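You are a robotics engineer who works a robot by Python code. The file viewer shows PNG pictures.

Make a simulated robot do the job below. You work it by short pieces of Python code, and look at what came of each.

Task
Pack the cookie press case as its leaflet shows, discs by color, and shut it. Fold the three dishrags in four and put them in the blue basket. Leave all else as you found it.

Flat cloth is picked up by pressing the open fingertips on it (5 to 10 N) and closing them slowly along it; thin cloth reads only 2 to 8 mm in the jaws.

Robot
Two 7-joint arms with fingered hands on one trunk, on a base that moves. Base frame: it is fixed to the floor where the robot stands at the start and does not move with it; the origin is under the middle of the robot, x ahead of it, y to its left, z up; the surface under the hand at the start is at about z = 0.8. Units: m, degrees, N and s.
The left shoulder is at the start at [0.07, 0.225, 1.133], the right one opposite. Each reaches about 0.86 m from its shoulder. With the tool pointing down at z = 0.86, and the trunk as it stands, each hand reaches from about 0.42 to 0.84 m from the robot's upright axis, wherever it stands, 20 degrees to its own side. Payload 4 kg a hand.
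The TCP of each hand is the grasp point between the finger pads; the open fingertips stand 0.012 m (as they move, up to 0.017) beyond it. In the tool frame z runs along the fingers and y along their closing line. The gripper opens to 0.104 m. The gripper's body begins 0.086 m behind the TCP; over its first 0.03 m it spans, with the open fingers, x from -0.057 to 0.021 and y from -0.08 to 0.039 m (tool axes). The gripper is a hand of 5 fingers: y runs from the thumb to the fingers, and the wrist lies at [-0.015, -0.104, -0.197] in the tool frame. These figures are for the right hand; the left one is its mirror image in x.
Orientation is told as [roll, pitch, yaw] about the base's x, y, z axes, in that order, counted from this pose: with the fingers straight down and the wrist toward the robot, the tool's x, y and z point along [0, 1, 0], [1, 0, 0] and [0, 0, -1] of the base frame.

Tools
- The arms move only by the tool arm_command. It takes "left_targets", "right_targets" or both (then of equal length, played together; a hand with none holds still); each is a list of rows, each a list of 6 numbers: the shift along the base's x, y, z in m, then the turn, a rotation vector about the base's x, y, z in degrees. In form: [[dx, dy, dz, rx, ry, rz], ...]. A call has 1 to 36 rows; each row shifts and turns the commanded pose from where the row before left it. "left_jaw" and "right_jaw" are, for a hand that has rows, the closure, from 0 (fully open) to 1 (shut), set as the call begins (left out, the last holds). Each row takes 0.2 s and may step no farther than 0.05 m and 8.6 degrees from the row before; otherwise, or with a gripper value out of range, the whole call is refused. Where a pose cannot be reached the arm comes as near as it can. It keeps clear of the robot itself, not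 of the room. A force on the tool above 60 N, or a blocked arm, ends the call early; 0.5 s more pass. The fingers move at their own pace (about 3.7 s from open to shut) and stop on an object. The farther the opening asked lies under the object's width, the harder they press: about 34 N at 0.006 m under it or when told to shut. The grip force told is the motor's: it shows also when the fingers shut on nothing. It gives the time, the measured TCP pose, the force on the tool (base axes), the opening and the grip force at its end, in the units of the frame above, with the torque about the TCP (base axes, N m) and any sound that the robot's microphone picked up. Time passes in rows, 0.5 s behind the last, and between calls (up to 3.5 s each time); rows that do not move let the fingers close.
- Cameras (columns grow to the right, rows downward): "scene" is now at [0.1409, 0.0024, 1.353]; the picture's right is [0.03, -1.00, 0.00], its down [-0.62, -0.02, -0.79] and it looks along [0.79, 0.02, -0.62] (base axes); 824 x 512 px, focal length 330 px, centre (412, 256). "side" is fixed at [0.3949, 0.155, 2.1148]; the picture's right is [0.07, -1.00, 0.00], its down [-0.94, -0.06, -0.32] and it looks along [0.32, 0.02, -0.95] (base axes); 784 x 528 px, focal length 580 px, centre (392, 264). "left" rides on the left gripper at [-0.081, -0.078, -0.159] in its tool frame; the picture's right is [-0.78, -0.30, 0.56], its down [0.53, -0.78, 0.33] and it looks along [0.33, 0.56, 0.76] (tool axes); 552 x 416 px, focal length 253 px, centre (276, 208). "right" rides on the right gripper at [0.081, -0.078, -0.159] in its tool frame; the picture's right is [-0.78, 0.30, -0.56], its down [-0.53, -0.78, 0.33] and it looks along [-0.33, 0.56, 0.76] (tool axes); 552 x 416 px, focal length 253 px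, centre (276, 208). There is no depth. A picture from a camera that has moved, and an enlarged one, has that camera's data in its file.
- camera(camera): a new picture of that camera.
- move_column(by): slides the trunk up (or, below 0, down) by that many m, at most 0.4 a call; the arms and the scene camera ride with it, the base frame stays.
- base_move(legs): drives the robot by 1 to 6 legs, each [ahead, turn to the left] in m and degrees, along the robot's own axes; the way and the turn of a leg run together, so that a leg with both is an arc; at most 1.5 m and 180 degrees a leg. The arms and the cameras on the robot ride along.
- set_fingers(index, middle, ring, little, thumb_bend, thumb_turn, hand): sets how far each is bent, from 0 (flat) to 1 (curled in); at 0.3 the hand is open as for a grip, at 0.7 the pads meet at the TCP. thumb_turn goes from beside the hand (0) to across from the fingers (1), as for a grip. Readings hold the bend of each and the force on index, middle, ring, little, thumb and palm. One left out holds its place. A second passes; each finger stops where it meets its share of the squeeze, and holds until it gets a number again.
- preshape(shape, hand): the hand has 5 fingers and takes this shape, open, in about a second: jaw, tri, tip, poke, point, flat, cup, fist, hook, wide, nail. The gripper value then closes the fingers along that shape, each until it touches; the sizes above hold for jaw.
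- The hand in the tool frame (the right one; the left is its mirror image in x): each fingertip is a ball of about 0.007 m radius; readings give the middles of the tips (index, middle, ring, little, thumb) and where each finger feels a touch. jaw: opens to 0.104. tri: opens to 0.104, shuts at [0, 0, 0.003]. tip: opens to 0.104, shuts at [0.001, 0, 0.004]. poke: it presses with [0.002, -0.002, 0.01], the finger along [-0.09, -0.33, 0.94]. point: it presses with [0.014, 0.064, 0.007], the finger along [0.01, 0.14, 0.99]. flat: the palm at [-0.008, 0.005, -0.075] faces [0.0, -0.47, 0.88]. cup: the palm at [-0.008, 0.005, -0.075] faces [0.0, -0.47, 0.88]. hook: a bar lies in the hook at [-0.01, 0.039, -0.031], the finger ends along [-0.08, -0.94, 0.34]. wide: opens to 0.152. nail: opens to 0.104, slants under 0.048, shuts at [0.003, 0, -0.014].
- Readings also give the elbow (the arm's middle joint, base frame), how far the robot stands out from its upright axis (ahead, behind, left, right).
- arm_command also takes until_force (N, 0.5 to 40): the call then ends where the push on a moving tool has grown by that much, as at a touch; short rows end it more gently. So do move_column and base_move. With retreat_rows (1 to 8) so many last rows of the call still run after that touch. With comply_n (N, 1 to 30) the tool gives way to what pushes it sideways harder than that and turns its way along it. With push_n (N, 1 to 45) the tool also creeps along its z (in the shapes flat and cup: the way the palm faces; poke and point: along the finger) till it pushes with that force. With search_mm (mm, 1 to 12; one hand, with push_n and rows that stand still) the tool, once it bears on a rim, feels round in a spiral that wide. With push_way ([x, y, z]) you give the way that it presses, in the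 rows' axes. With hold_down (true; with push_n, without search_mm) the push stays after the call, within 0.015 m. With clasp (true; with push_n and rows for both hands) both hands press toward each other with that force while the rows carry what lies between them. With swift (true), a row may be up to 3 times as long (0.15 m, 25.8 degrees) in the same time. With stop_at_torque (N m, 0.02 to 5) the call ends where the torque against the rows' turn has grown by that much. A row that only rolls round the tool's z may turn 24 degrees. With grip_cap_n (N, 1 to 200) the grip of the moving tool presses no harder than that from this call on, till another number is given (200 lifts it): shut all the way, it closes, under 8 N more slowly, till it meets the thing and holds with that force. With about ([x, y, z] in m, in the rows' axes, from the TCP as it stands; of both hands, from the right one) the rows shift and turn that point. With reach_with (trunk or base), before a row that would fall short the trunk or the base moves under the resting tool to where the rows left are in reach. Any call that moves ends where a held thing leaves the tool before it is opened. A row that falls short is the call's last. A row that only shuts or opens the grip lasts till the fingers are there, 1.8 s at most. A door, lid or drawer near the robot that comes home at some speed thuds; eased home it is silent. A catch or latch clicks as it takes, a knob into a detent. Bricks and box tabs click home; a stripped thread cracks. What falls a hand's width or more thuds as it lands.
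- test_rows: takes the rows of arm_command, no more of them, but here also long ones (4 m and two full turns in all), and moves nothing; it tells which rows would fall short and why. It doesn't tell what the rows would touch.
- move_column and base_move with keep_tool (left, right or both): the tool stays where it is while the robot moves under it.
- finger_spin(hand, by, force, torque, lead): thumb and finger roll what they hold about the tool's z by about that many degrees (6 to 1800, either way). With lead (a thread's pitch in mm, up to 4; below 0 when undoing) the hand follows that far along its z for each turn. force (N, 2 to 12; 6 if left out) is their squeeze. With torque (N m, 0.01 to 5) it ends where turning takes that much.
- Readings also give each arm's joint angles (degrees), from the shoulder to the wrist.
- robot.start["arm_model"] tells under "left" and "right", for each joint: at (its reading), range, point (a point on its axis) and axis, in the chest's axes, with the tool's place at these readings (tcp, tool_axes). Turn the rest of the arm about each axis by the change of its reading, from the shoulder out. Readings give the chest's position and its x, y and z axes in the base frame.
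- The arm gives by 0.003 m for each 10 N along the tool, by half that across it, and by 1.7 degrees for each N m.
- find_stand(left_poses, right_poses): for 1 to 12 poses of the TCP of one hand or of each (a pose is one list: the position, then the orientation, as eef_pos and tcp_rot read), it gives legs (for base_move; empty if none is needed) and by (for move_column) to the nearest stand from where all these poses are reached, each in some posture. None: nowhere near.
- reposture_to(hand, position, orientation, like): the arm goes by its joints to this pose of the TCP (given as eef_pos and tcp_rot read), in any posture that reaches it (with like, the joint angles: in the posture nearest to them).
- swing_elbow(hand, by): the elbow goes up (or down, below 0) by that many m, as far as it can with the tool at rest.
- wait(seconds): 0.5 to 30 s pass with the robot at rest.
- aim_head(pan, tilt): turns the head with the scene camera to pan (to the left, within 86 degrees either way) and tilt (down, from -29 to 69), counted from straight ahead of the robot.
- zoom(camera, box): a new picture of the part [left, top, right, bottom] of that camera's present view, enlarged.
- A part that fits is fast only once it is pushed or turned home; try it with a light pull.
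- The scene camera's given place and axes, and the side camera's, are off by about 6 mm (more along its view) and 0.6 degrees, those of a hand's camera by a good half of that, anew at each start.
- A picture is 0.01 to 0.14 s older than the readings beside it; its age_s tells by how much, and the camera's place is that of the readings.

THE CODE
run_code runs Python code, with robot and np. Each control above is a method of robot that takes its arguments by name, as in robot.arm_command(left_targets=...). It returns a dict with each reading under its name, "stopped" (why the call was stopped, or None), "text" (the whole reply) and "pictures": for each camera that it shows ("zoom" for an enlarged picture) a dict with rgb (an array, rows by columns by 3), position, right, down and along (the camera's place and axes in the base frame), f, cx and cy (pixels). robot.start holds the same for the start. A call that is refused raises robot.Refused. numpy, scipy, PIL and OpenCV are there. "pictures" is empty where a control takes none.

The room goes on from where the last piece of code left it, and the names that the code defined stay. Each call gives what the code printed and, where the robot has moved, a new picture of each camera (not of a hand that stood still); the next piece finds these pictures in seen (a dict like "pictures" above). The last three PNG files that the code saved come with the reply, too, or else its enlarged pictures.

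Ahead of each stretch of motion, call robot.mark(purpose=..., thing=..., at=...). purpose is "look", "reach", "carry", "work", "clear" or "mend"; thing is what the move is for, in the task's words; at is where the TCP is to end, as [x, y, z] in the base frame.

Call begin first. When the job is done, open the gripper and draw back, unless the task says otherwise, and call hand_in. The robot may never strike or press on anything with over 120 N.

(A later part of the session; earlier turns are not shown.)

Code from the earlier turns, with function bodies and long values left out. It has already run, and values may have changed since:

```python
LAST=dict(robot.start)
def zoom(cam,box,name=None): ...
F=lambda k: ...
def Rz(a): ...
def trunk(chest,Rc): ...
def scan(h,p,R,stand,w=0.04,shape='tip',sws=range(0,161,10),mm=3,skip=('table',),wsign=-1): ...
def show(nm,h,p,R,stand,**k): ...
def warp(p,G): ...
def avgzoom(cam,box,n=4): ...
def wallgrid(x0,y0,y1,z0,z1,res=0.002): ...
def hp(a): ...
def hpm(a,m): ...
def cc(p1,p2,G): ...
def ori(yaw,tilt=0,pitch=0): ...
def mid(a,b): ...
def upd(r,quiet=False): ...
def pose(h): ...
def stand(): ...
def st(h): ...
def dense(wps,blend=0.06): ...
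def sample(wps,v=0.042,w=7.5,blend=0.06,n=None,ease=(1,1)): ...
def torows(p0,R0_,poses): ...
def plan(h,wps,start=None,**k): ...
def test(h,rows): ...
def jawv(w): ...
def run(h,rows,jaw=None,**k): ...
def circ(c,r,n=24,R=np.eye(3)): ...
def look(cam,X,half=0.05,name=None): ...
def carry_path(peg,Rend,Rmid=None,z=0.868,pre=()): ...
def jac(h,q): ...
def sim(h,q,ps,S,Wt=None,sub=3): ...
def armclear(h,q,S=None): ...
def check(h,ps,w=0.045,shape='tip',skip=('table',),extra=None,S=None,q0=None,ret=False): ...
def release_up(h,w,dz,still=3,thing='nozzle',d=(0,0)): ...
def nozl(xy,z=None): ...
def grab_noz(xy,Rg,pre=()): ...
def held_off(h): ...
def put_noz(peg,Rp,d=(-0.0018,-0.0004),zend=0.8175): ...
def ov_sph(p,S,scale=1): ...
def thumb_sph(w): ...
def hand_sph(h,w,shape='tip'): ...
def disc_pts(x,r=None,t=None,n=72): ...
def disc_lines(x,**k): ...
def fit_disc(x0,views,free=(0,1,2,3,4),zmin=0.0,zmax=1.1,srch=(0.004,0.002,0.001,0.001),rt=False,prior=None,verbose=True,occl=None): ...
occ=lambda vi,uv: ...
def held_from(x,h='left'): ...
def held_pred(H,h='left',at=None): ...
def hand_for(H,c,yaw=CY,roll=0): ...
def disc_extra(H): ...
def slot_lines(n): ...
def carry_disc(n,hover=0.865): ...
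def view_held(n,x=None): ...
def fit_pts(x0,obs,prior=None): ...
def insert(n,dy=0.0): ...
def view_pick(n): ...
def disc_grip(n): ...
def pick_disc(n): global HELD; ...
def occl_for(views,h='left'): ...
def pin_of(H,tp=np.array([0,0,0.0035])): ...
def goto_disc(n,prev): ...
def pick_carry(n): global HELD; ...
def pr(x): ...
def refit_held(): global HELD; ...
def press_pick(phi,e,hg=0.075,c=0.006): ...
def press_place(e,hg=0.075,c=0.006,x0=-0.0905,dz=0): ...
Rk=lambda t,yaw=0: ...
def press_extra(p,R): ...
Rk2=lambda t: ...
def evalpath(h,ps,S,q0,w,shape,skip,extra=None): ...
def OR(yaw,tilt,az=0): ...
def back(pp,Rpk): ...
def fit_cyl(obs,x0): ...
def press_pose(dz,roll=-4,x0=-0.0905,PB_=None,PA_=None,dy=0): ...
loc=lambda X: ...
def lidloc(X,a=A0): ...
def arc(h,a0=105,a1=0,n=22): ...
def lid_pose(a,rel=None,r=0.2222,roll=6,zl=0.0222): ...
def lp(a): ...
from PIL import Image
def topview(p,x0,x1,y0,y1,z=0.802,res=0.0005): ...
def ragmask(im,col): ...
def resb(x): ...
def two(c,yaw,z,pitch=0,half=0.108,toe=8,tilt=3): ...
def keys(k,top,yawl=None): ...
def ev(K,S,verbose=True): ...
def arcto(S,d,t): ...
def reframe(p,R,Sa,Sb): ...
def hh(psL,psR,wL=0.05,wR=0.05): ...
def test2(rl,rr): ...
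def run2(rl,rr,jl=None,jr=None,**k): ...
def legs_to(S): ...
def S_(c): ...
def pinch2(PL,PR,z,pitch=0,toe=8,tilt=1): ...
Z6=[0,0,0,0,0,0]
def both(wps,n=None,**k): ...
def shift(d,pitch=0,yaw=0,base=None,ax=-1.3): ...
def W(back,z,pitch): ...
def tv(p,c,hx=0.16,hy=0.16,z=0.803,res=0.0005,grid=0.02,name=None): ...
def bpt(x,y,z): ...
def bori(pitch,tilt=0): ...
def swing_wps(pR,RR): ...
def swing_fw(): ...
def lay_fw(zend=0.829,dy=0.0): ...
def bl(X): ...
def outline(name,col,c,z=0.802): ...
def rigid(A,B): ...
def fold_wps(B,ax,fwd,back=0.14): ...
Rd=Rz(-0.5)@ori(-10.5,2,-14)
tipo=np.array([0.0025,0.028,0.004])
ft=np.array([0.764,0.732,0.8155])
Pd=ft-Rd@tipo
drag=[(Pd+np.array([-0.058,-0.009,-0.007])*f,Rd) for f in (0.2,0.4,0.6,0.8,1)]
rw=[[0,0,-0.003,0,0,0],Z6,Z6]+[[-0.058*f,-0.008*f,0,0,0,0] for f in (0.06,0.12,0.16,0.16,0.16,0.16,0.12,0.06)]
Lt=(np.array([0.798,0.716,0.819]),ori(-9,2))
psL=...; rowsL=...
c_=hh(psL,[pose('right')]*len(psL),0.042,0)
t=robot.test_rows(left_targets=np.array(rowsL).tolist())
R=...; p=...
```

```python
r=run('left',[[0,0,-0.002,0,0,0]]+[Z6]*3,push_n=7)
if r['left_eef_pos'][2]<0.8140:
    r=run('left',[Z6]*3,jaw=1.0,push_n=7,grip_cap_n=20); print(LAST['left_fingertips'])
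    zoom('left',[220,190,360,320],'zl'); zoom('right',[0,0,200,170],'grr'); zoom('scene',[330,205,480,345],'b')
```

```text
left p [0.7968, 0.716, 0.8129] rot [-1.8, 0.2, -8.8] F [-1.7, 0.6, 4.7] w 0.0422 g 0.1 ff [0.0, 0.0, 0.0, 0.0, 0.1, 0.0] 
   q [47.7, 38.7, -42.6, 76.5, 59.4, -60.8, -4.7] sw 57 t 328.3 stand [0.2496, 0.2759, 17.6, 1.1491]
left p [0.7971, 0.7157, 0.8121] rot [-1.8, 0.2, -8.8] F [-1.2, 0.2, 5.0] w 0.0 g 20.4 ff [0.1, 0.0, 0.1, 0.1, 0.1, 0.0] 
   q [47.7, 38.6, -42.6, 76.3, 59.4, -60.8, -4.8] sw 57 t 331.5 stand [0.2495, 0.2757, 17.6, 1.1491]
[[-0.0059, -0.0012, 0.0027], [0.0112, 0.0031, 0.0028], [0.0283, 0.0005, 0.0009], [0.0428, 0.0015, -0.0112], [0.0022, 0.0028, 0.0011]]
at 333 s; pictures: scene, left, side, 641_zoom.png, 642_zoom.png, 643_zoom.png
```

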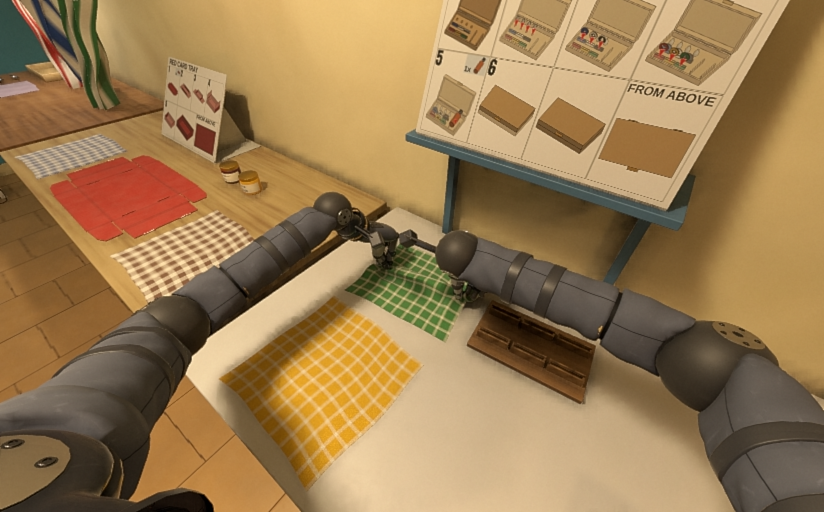

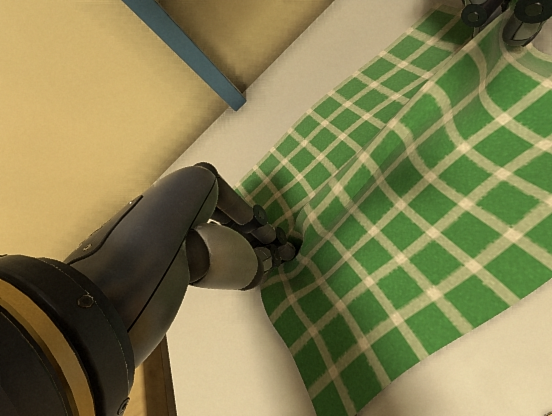

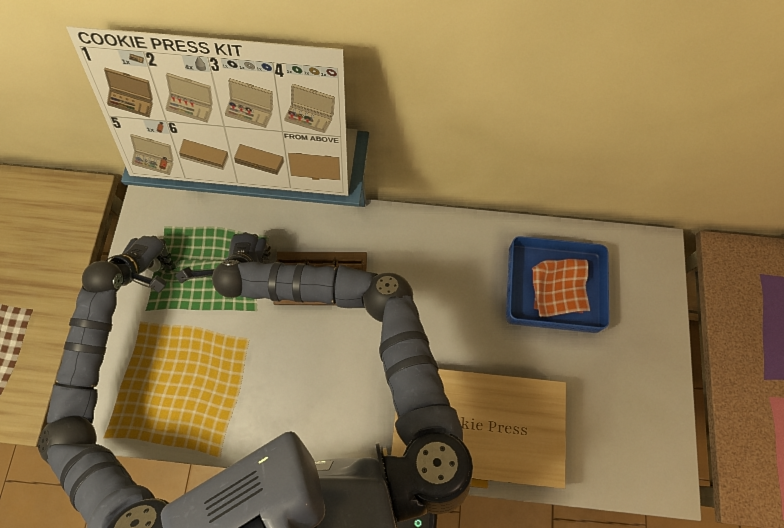

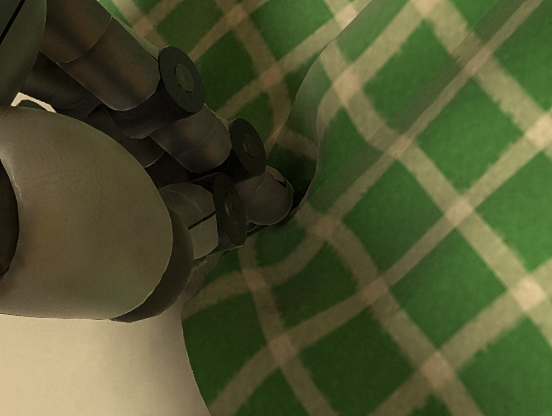

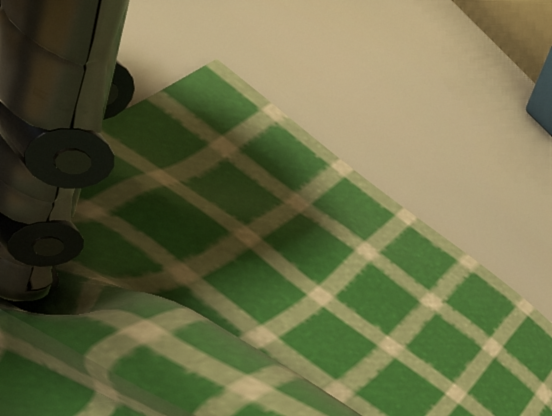

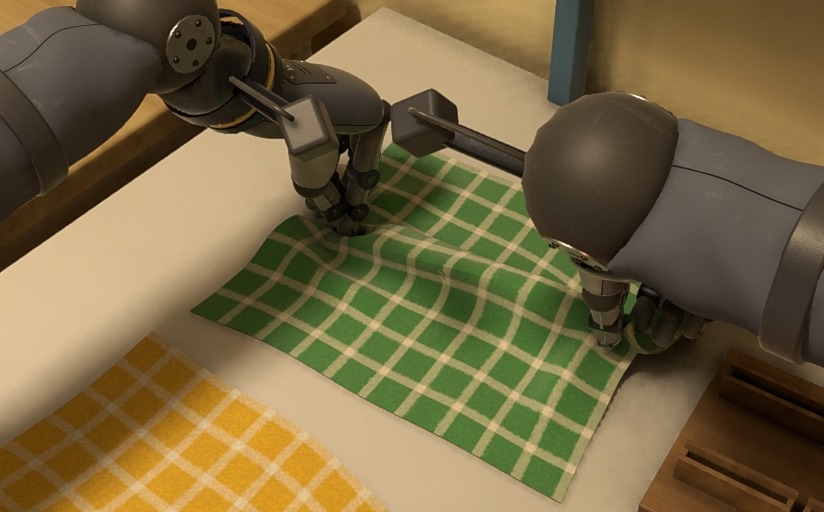

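```python
zoom('side',[130,200,280,335],'gr2'); zoom('left',[220,120,460,416],'gl2')
a=tv(F('gr2'),(0.81,0.63),0.16,0.16,z=0.803)[:640,:640]; b=tv(F('gl2'),(0.81,0.63),0.16,0.16,z=0.803)[:640,:640]
Image.fromarray(np.hstack([a,b])).save('m.png')
```

```text
top-left 0.97 0.79 res 0.0005
top-left 0.97 0.79 res 0.0005
at 336 s; pictures: m.png
```

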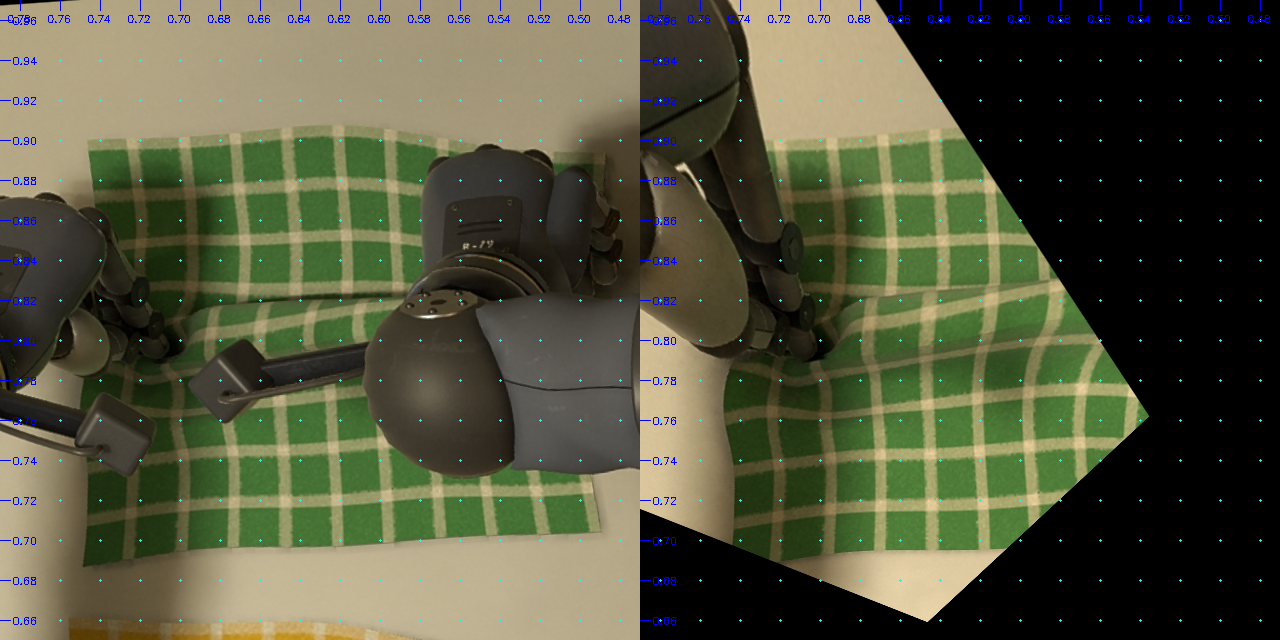

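```python
p,R=pose('left')
Lt=(np.array([0.797,0.719,0.850]),ori(-8,1.5,2.5))
psL,rowsL=plan('left',[(p+[0.0,0,0.02],R),Lt],v=0.012,blend=0.01)
c_=hh(psL,[pose('right')]*len(psL),0.04,0); print(c_,len(psL))
r=run('left',rowsL,jaw=jawv(0.04))
zoom('left',[200,160,400,350],'zl'); zoom('right',[0,0,200,170],'grr'); zoom('scene',[330,205,480,345],'b')
```

```text
(0.0155, 2, 49, 49) 6
left p [0.7962, 0.7193, 0.8457] rot [-1.6, -2.1, -8.3] F [-0.7, 0.9, -2.0] w 0.0384 g 0.1 ff [0.1, 0.1, 0.1, 0.0, 0.1, 0.1] 
   q [48.4, 40.8, -40.8, 80.7, 59.7, -62.3, -2.7] sw 57 t 339.4 stand [0.2501, 0.2763, 17.6, 1.1491]
at 339 s; pictures: scene, left, side, 648_zoom.png, 649_zoom.png, 650_zoom.png
```

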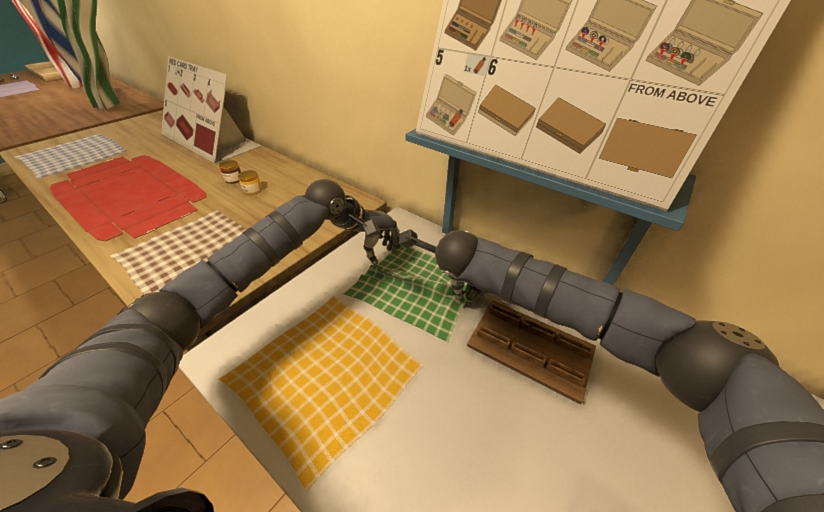

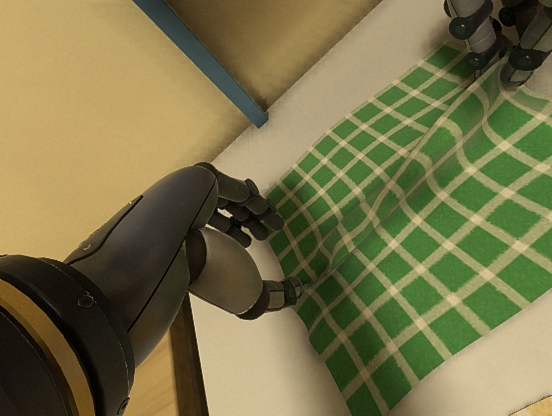

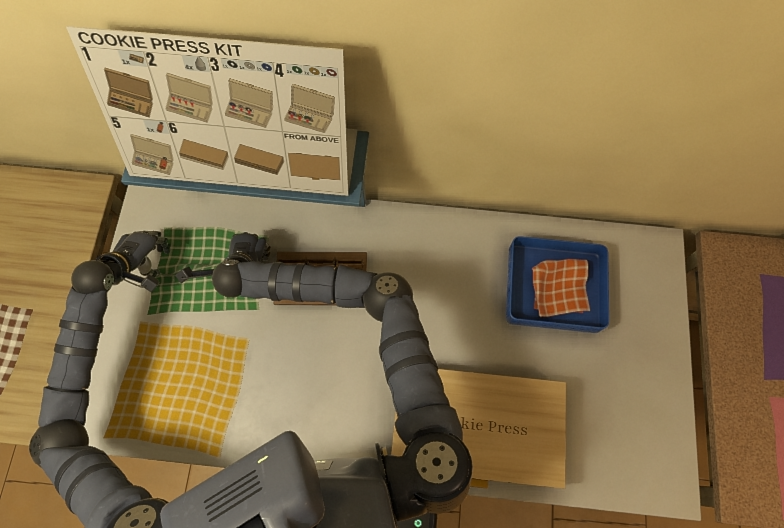

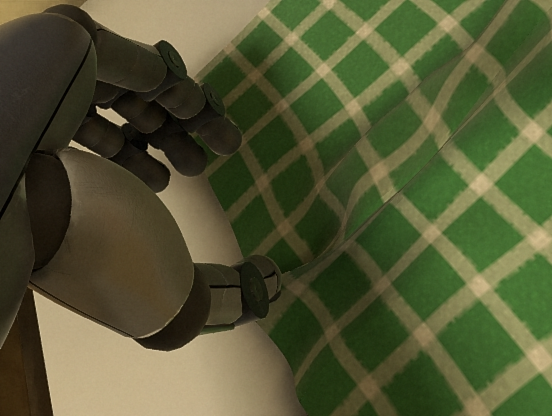

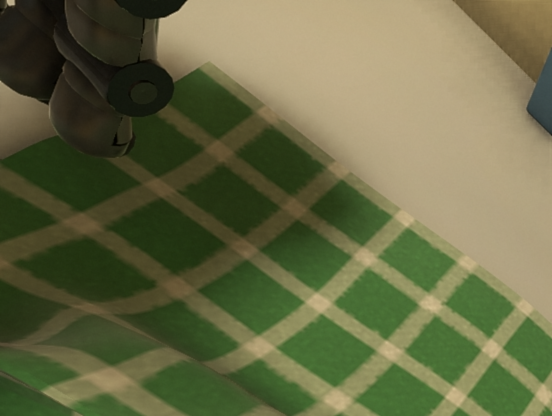

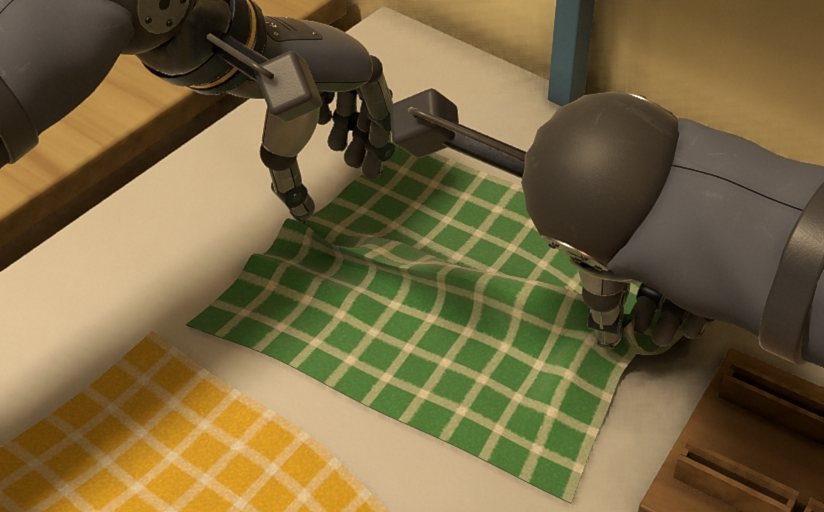

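```python
zoom('side',[135,215,225,325],'gr2'); zoom('left',[220,140,460,416],'gl2')
a=tv(F('gr2'),(0.79,0.70),0.12,0.08,z=0.803,res=0.0003)[:800,:533]; b=tv(F('gl2'),(0.79,0.70),0.12,0.08,z=0.803,res=0.0003)[:800,:533]
Image.fromarray(np.hstack([a,b])).save('m.png'); print(F('gl2')['position'])
```

```text
top-left 0.91 0.78 res 0.0003
top-left 0.91 0.78 res 0.0003
[0.6978 0.6537 1.0062]
at 339 s; pictures: m.png
```

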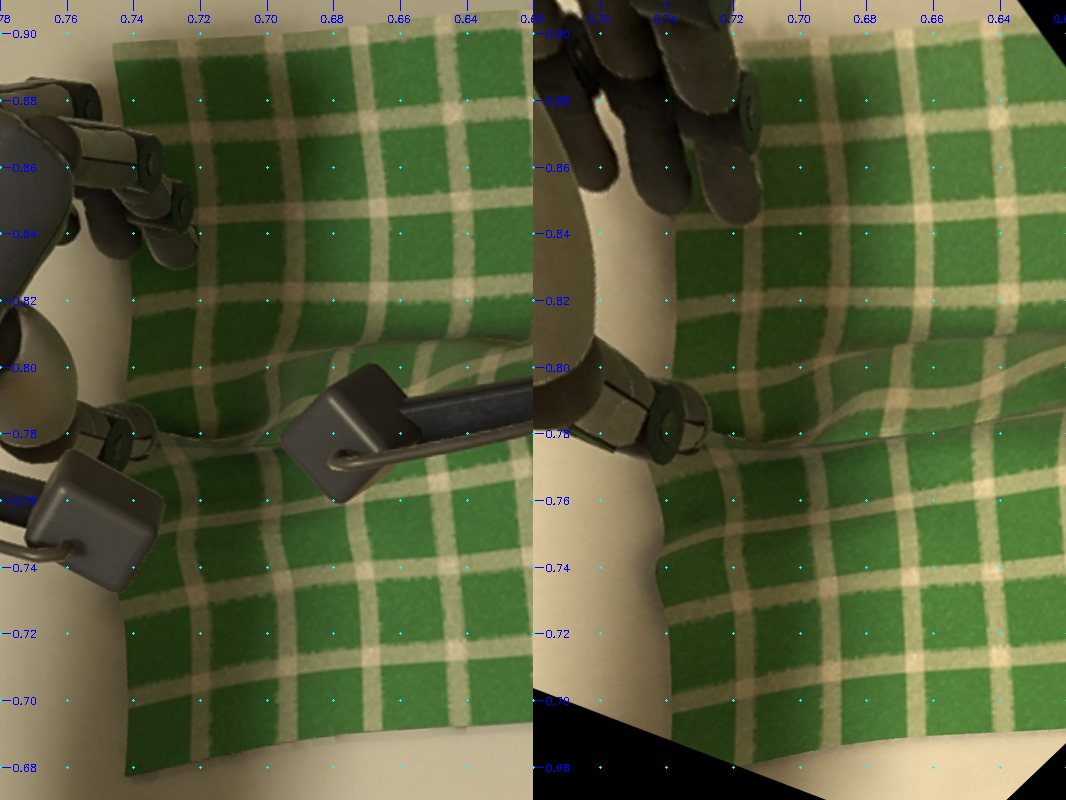

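```python
p,R=pose('left')
Lt=(np.array([0.790,0.717,0.8175]),ori(-7,1.5,2.8))
psL,rowsL=plan('left',[(np.array([0.7905,0.7175,0.835]),Lt[1]),Lt],v=0.009,blend=0.008)
c_=hh(psL,[pose('right')]*len(psL),0.04,0); print(c_,len(psL))
robot.mark(purpose="mend",thing="green dishrag",at=[0.79,0.717,0.812])
r=run('left',rowsL,jaw=jawv(0.044)); f0=r['left_force'][2]
r=run('left',[[0,0,-0.004,0,0,0]]+[Z6]*5,push_n=9)
p,R=pose('left'); print(f0,r.get('left_mean force'),r['left_ft_torque'],[(p+R@np.array(x)).round(4).tolist() for x in LAST['left_fingertips']])
zoom('left',[200,160,400,350],'zl'); zoom('scene',[330,205,480,345],'b')
```

```text
(0.0192, 2, 49, 49) 6
left p [0.7899, 0.7174, 0.8177] rot [-1.6, -2.7, -6.8] F [-1.7, 1.0, 0.2] w 0.0419 g 0.1 ff [0.1, 0.1, 0.0, 0.0, 0.0, 0.0] 
   q [44.6, 41.1, -40.9, 81.4, 57.4, -58.5, -0.9] sw 58 t 341.1 stand [0.2501, 0.2762, 17.6, 1.1491]
left p [0.7912, 0.7168, 0.8136] rot [-1.5, -2.6, -6.8] F [-2.7, 1.1, 9.4] w 0.0438 g 0.0 ff [0.0, 0.0, 0.0, 0.0, 0.0, 0.1] 
   q [44.6, 40.5, -41.1, 80.5, 57.2, -58.2, -1.3] sw 58 t 342.4 stand [0.2491, 0.2755, 17.6, 1.1491]
0.2 [-2.45, 0.65, 9.06] [0.16, 0.17, 0.07] [[0.8193, 0.7072, 0.811], [0.8217, 0.7245, 0.8094], [0.8244, 0.7413, 0.8132], [0.8266, 0.7555, 0.8277], [0.7604, 0.7204, 0.8089]]
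at 342 s; pictures: scene, left, side, 656_zoom.png, 657_zoom.png
```

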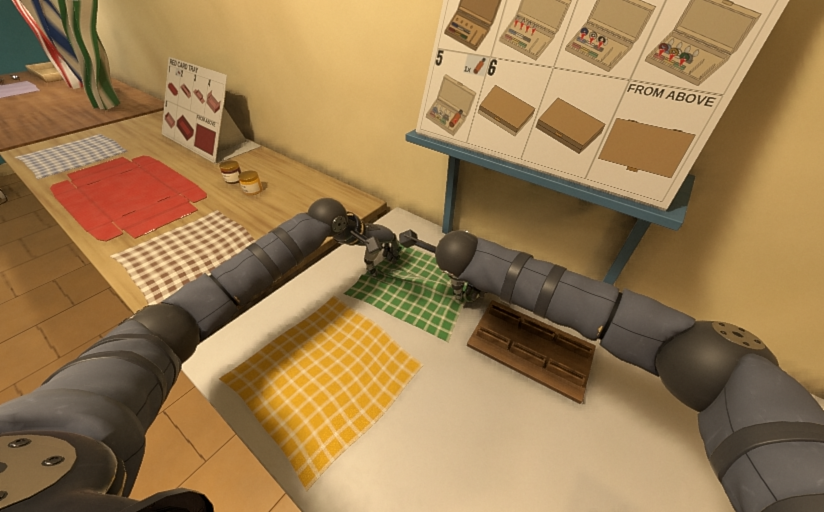

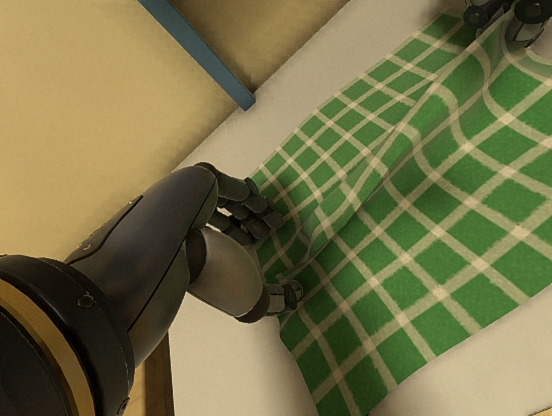

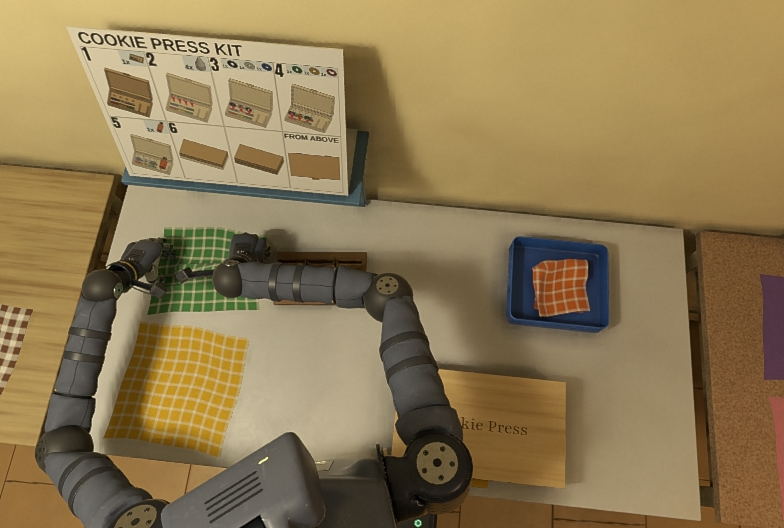

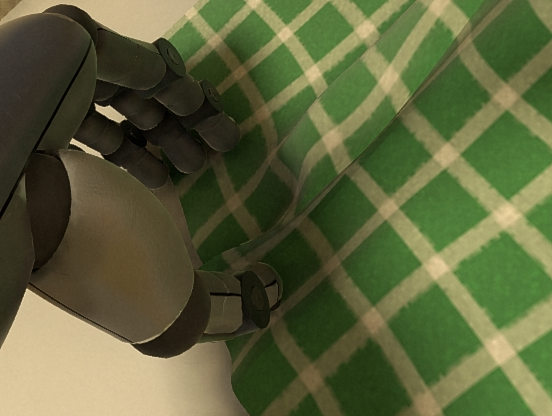

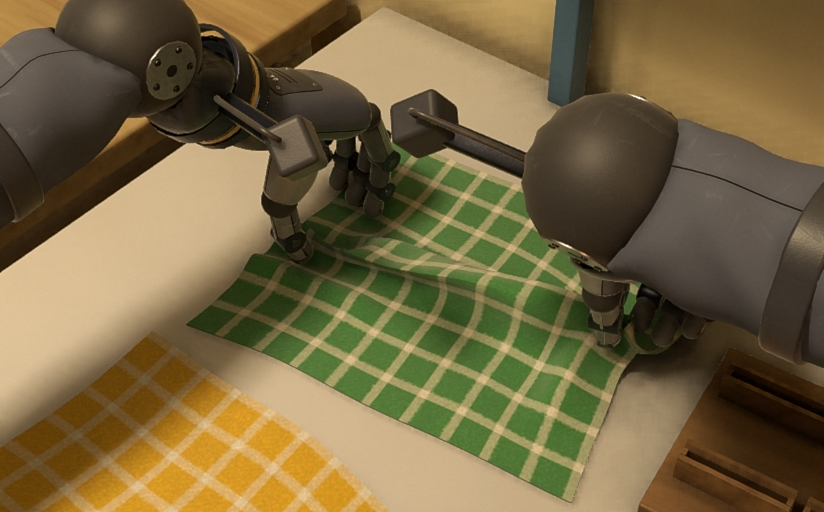

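```python
r=run('left',[[0,0,-0.0005,0.15,1.3,0],Z6,Z6],push_n=9.5)
p,R=pose('left'); print(r.get('left_mean force'),r['left_ft_torque'],[(p+R@np.array(x)).round(4).tolist() for x in LAST['left_fingertips']])
r=run('left',[Z6]*3,jaw=1.0,push_n=9,grip_cap_n=20); print(LAST['left_fingertips'])
zoom('left',[220,190,360,320],'zl'); zoom('right',[0,0,200,170],'grr'); zoom('scene',[330,205,480,345],'b')
```

```text
left p [0.7909, 0.7172, 0.8135] rot [-1.3, -1.7, -6.8] F [-2.6, 2.4, 9.5] w 0.0426 g 0.0 ff [0.0, 0.1, 0.1, 0.0, 0.1, 0.0] 
   q [45.2, 40.2, -41.4, 80.1, 57.1, -59.1, -1.3] sw 57 t 343.2 stand [0.249, 0.2757, 17.6, 1.1491]
[-2.89, 1.53, 9.64] [0.03, 0.17, 0.0] [[0.819, 0.7076, 0.8104], [0.8214, 0.7249, 0.8089], [0.8241, 0.7417, 0.8127], [0.8265, 0.7559, 0.8273], [0.7611, 0.7208, 0.8096]]
left p [0.7915, 0.7151, 0.8132] rot [-1.4, -2.3, -6.9] F [-1.8, -1.8, 8.4] w 0.0 g 20.0 ff [0.1, 0.0, 0.0, 0.0, 0.1, 0.0] 
   q [44.8, 40.3, -41.2, 80.4, 57.0, -58.4, -1.2] sw 57 t 345.9 stand [0.2491, 0.275, 17.6, 1.1491]
[[-0.0041, 0.0018, 0.0044], [0.0133, 0.0023, 0.0043], [0.028, -0.0004, 0.0007], [0.0421, 0.0024, -0.0124], [0.0005, -0.0126, 0.003]]
at 346 s; pictures: scene, left, side, 661_zoom.png, 662_zoom.png, 663_zoom.png
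```

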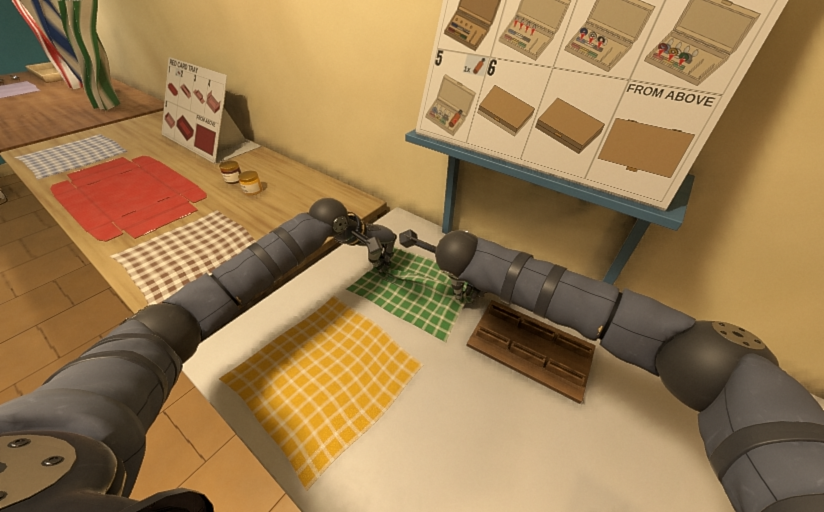

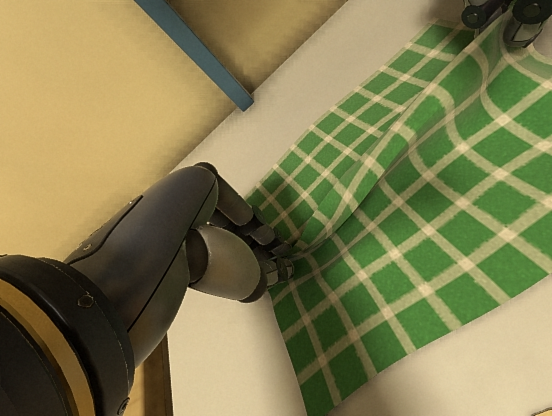

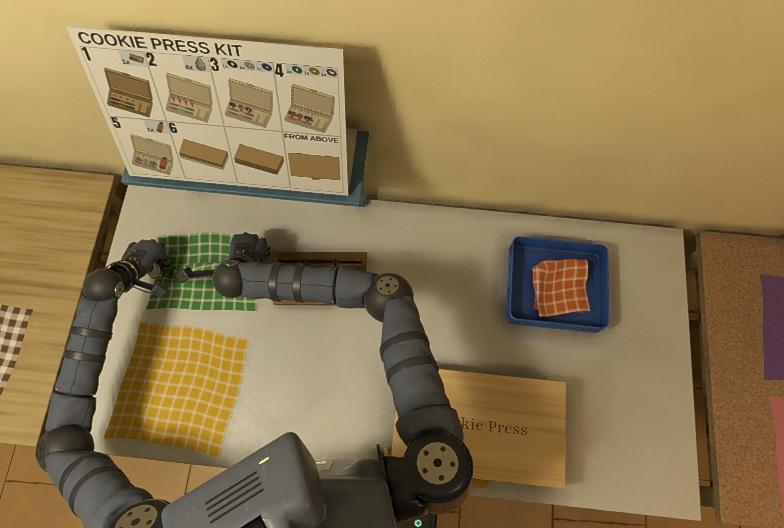

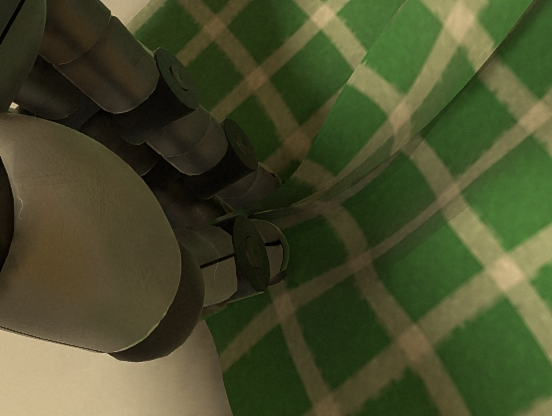

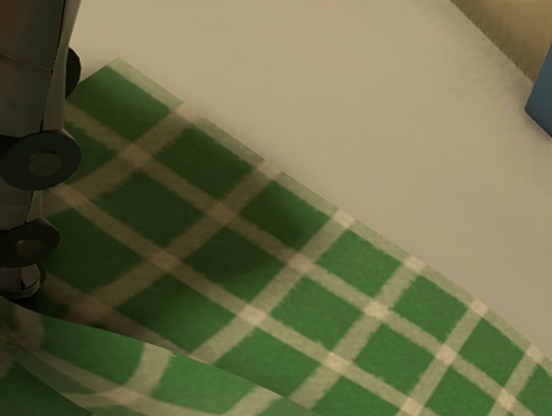

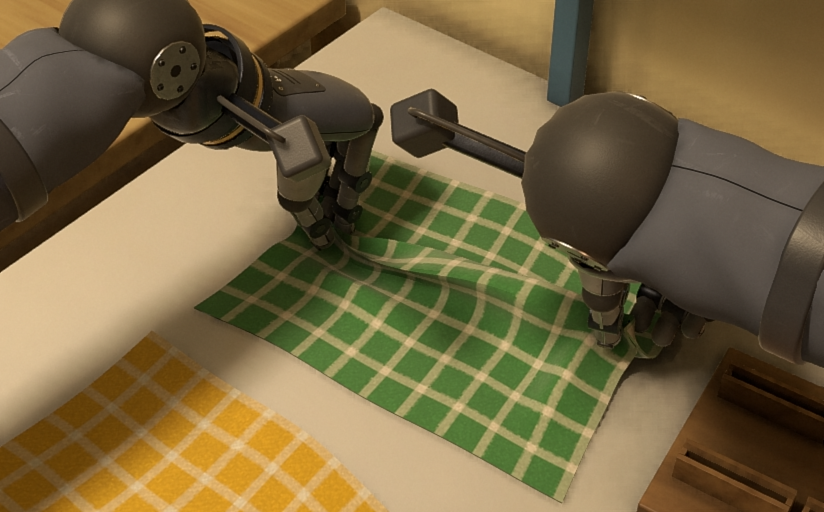

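```python
robot.mark(purpose="work",thing="green dishrag",at=[0.838,0.623,0.945])
GL2,GR2=np.array([0.8165,0.7245]),np.array([0.808,0.5195])
mid1=pinch2(np.array([0.802,0.721]),np.array([0.810,0.519]),0.868)
mid1['left']=(mid1['left'][0],ori(-8,1.5,1.5)); mid1['right']=(mid1['right'][0],pose('right')[1])
psL,rowsL,psR,rowsR=both([mid1],n=5)
print(hh(psL,psR,0,0))
r=run2(rowsL,rowsR)
zoom('scene',[330,195,490,345],'b')
```

```text
(0.0176, 3, 49, 49)
left p [0.8007, 0.7236, 0.8602] rot [-1.8, -1.0, -7.8] F [-0.1, -1.2, -0.6] w 0.0 g 19.9 ff [0.0, 0.1, 0.0, 0.1, 0.0, 0.1] 
   q [50.7, 40.0, -40.4, 79.1, 60.1, -65.3, -2.9] sw 56 t 348.1 stand [0.2502, 0.2763, 17.6, 1.1491]
right p [0.8112, 0.5198, 0.8671] rot [1.0, -0.1, 5.8] F [-1.0, 0.7, -1.4] w 0.0 g 20.1 ff [0.0, 0.0, 0.1, 0.0, 0.0, 0.0] 
   q [76.1, 2.9, -86.1, 76.1, 38.8, -85.4, 86.2] sw 79 t 348.1 stand [0.2502, 0.2763, 17.6, 1.1491]
at 348 s; pictures: scene, right, left, side, 666_zoom.png
```

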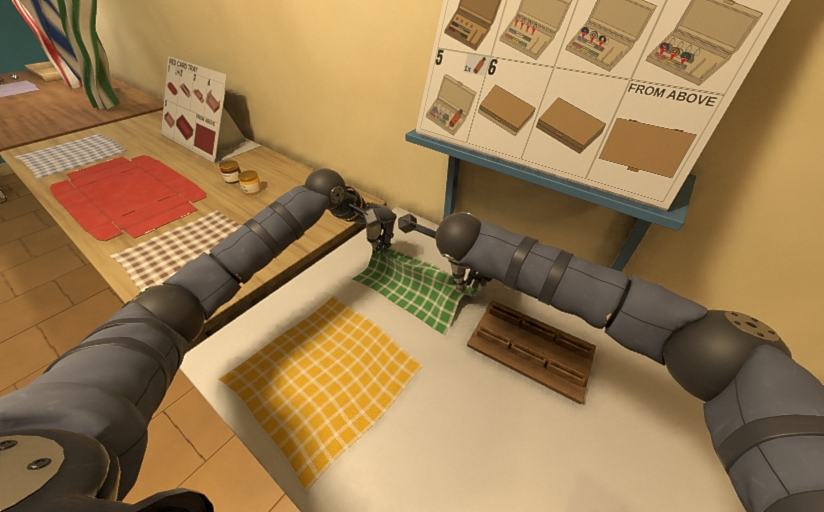

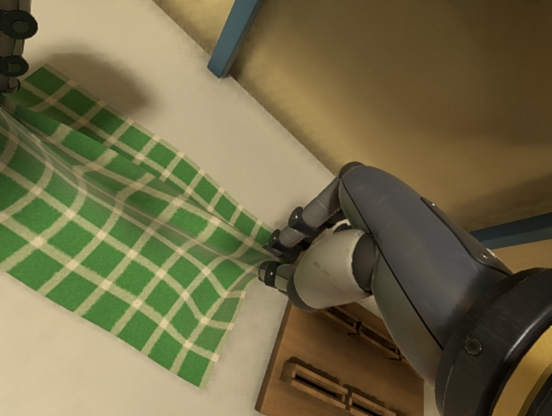

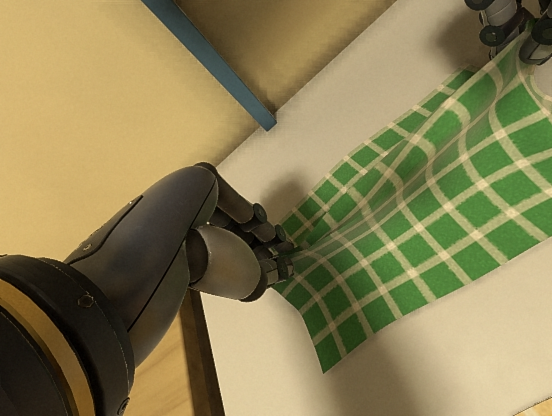

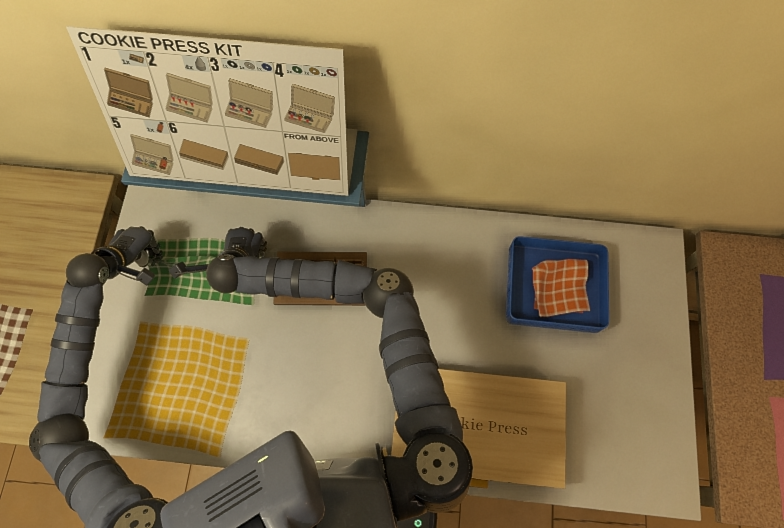

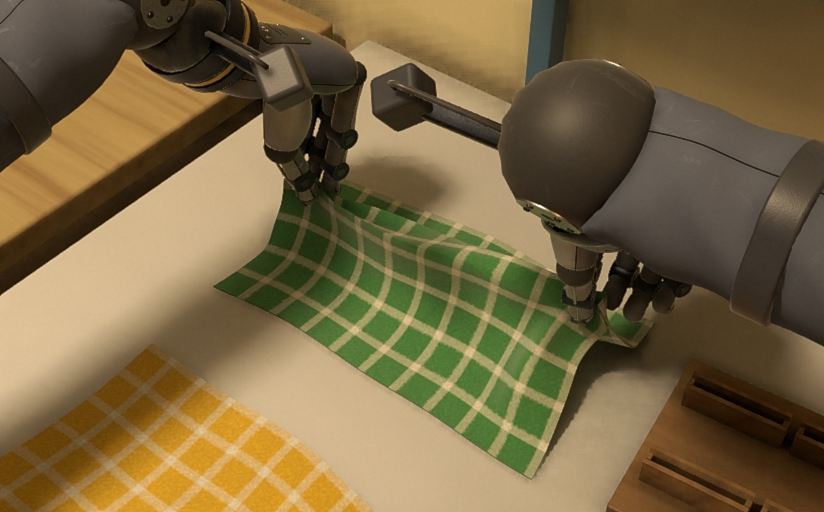

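```python
top=pinch2(np.array([0.838,0.7275]),np.array([0.830,0.5205]),0.945,pitch=6)
midw=pinch2(np.array([0.812,0.725]),np.array([0.814,0.520]),0.91,pitch=3)
psL,rowsL,psR,rowsR=both([midw,top],v=0.02,blend=0.03)
check('left',psL,w=0,shape='jaw'); check('right',psR,w=0,shape='jaw'); print(hh(psL,psR,0,0))
r=run2(rowsL,rowsR)
zoom('scene',[330,185,490,335],'hs'); zoom('side',[135,205,285,305],'hd')
```

```text
left 7 rows; hand (0.0335, 'shelf', 38, 6) arm (0.1115, 'leaf', 17, 6) self (0.2723, 0) lim (46, 'j6', 4) err 0.0000 end sw 51 [60.0, 37.0, -39.0, 74.0, 62.0, -69.0, -7.0]
right 7 rows; hand (0.0352, 'shelf', 42, 6) arm (0.1162, 'shelf', 10, 6) self (0.2231, 0) lim (25, 'j6', 6) err 0.0000 end sw 81 [83.0, 3.0, -84.0, 78.0, 39.0, -90.0, 84.0]
(0.0197, 1, 49, 49)
left p [0.8379, 0.7266, 0.9455] rot [-0.3, -5.9, -10.2] F [-0.9, 0.0, -1.1] w 0.0 g 20.2 ff [0.0, 0.0, 0.0, 0.0, 0.0, 0.0] 
   q [60.1, 37.0, -38.8, 74.9, 61.9, -69.0, -6.9] sw 51 t 349.8 stand [0.2503, 0.2761, 17.6, 1.1488]
right p [0.8296, 0.521, 0.9449] rot [0.3, -6.1, 5.8] F [-1.0, 1.2, -1.4] w 0.0 g 20.2 ff [0.1, 0.1, 0.0, 0.0, 0.0, 0.0] 
   q [83.3, 3.0, -84.3, 78.1, 39.4, -89.8, 84.7] sw 82 t 349.8 stand [0.2503, 0.2761, 17.6, 1.1488]
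at 351 s; pictures: scene, right, left, side, 669_zoom.png, 670_zoom.png
```

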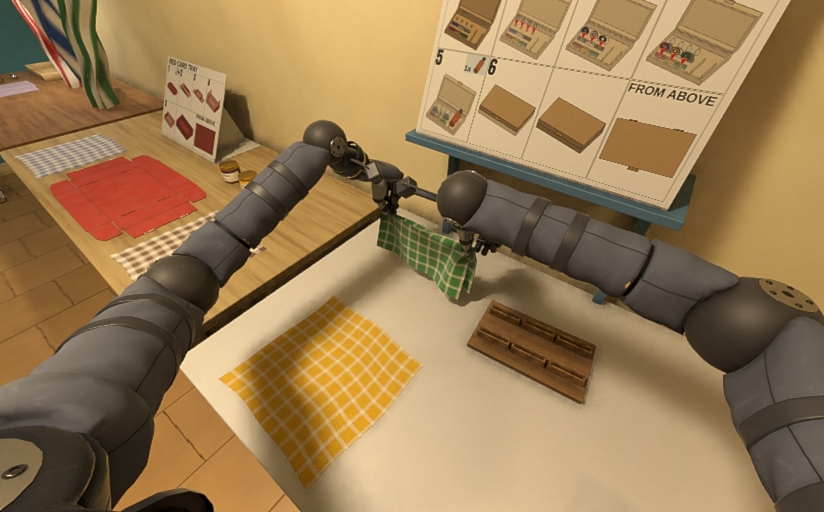

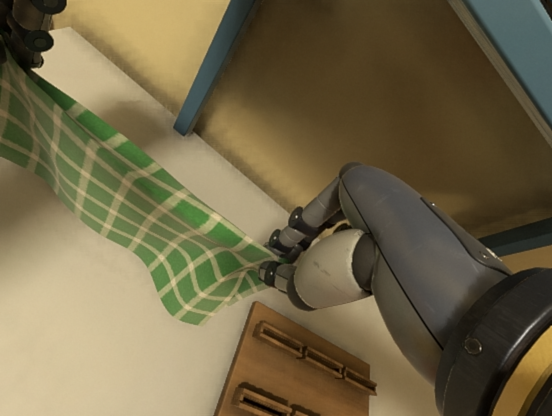

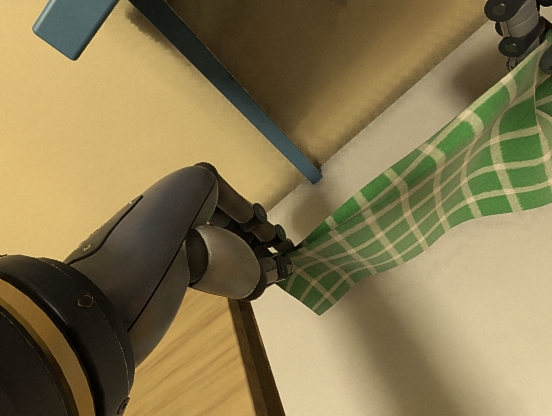

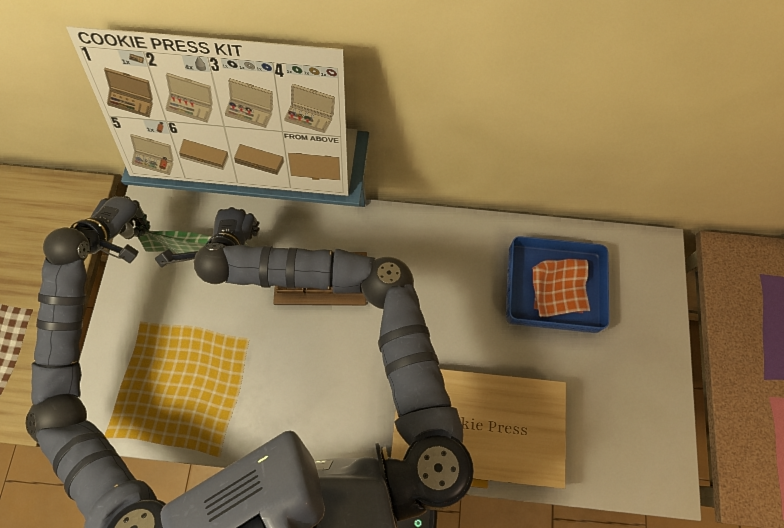

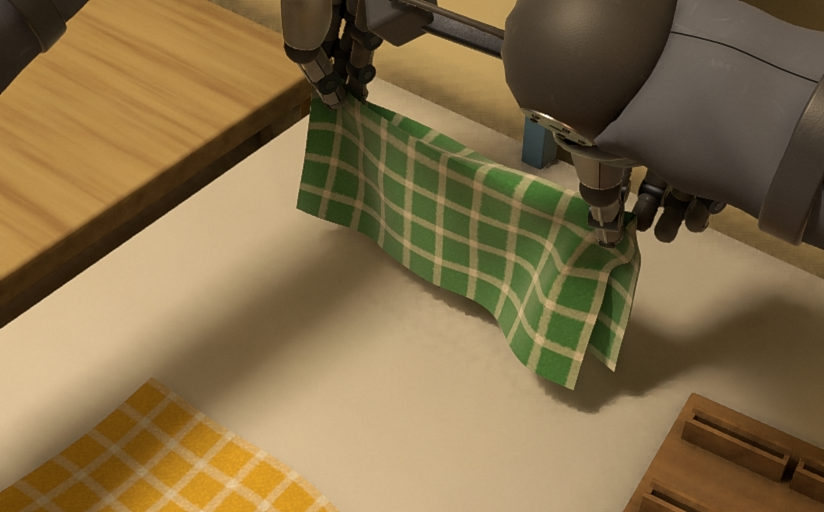

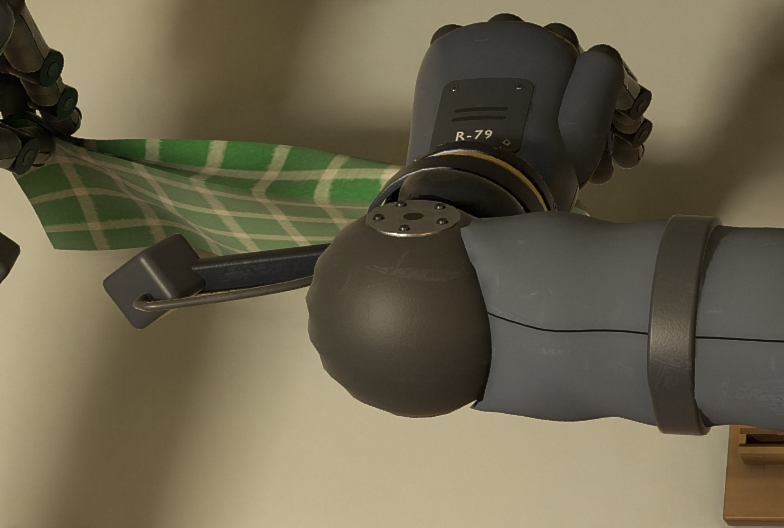

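```python
B0={h:pose(h) for h in ('left','right')}; z0=B0['left'][0][2]; ax=-2.3; dv=Rz(ax)@np.array([-1.,0,0])
def W(back,z,pitch): return shift(dv*back+[0,0,z-z0],pitch,base=B0,ax=ax)
wps=[W(0.012,0.924,8),W(0.06,0.893,16),W(0.11,0.852,18),W(0.137,0.824,18)]
psL,rowsL,psR,rowsR=both(wps,v=0.018,blend=0.03,ease=(1,1))
check('left',psL,w=0,shape='jaw'); check('right',psR,w=0,shape='jaw')
t=robot.test_rows(left_targets=np.array(rowsL).tolist(),right_targets=np.array(rowsR).tolist()); print(t['text'][:100])
if 'every row' in t['text']:
    robot.mark(purpose="work",thing="green dishrag",at=[0.697,0.63,0.824])
    r=run2(rowsL,rowsR)
    zoom('side',[125,215,285,355],'l1'); zoom('scene',[310,215,490,365],'l1s')
```

```text
left 13 rows; hand (0.04, 'shelf', 38, 0) arm (0.1202, 'leaf', 17, 0) self (0.2763, 0) lim (40, 'j4', 11) err 0.0000 end sw 72 [14.0, 59.0, -26.0, 104.0, 61.0, -28.0, -5.0]
right 13 rows; hand (0.0393, 'rack', 21, 10) arm (0.118, 'shelf', 9, 0) self (0.1518, 12) lim (9, 'j6', 12) err 0.0000 end sw 84 [70.0, -7.0, -105.0, 91.0, 14.0, -106.0, 111.0]
every row is in reach
left fingertips at the last pose, as now bent (base frame): [[0.704, 0.725, 0.
left p [0.7009, 0.7319, 0.8247] rot [2.6, -23.9, -11.0] F [-0.9, -0.5, 0.4] w 0.0 g 20.1 ff [0.0, 0.1, 0.0, 0.0, 0.0, 0.0] 
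   q [13.7, 60.3, -26.8, 104.2, 60.5, -26.4, -3.9] sw 73 t 354.6 stand [0.25, 0.2761, 17.6, 1.1499]
right p [0.6923, 0.5264, 0.8231] rot [-2.2, -23.7, 6.4] F [-1.7, 1.9, -1.3] w 0.0 g 20.3 ff [0.0, 0.1, 0.1, 0.0, 0.0, 0.1] 
   q [56.8, -5.0, -93.2, 91.0, -2.5, -107.4, 97.1] sw 66 t 354.6 stand [0.25, 0.2761, 17.6, 1.1499]
at 355 s; pictures: scene, right, left, side, 674_zoom.png, 675_zoom.png
```

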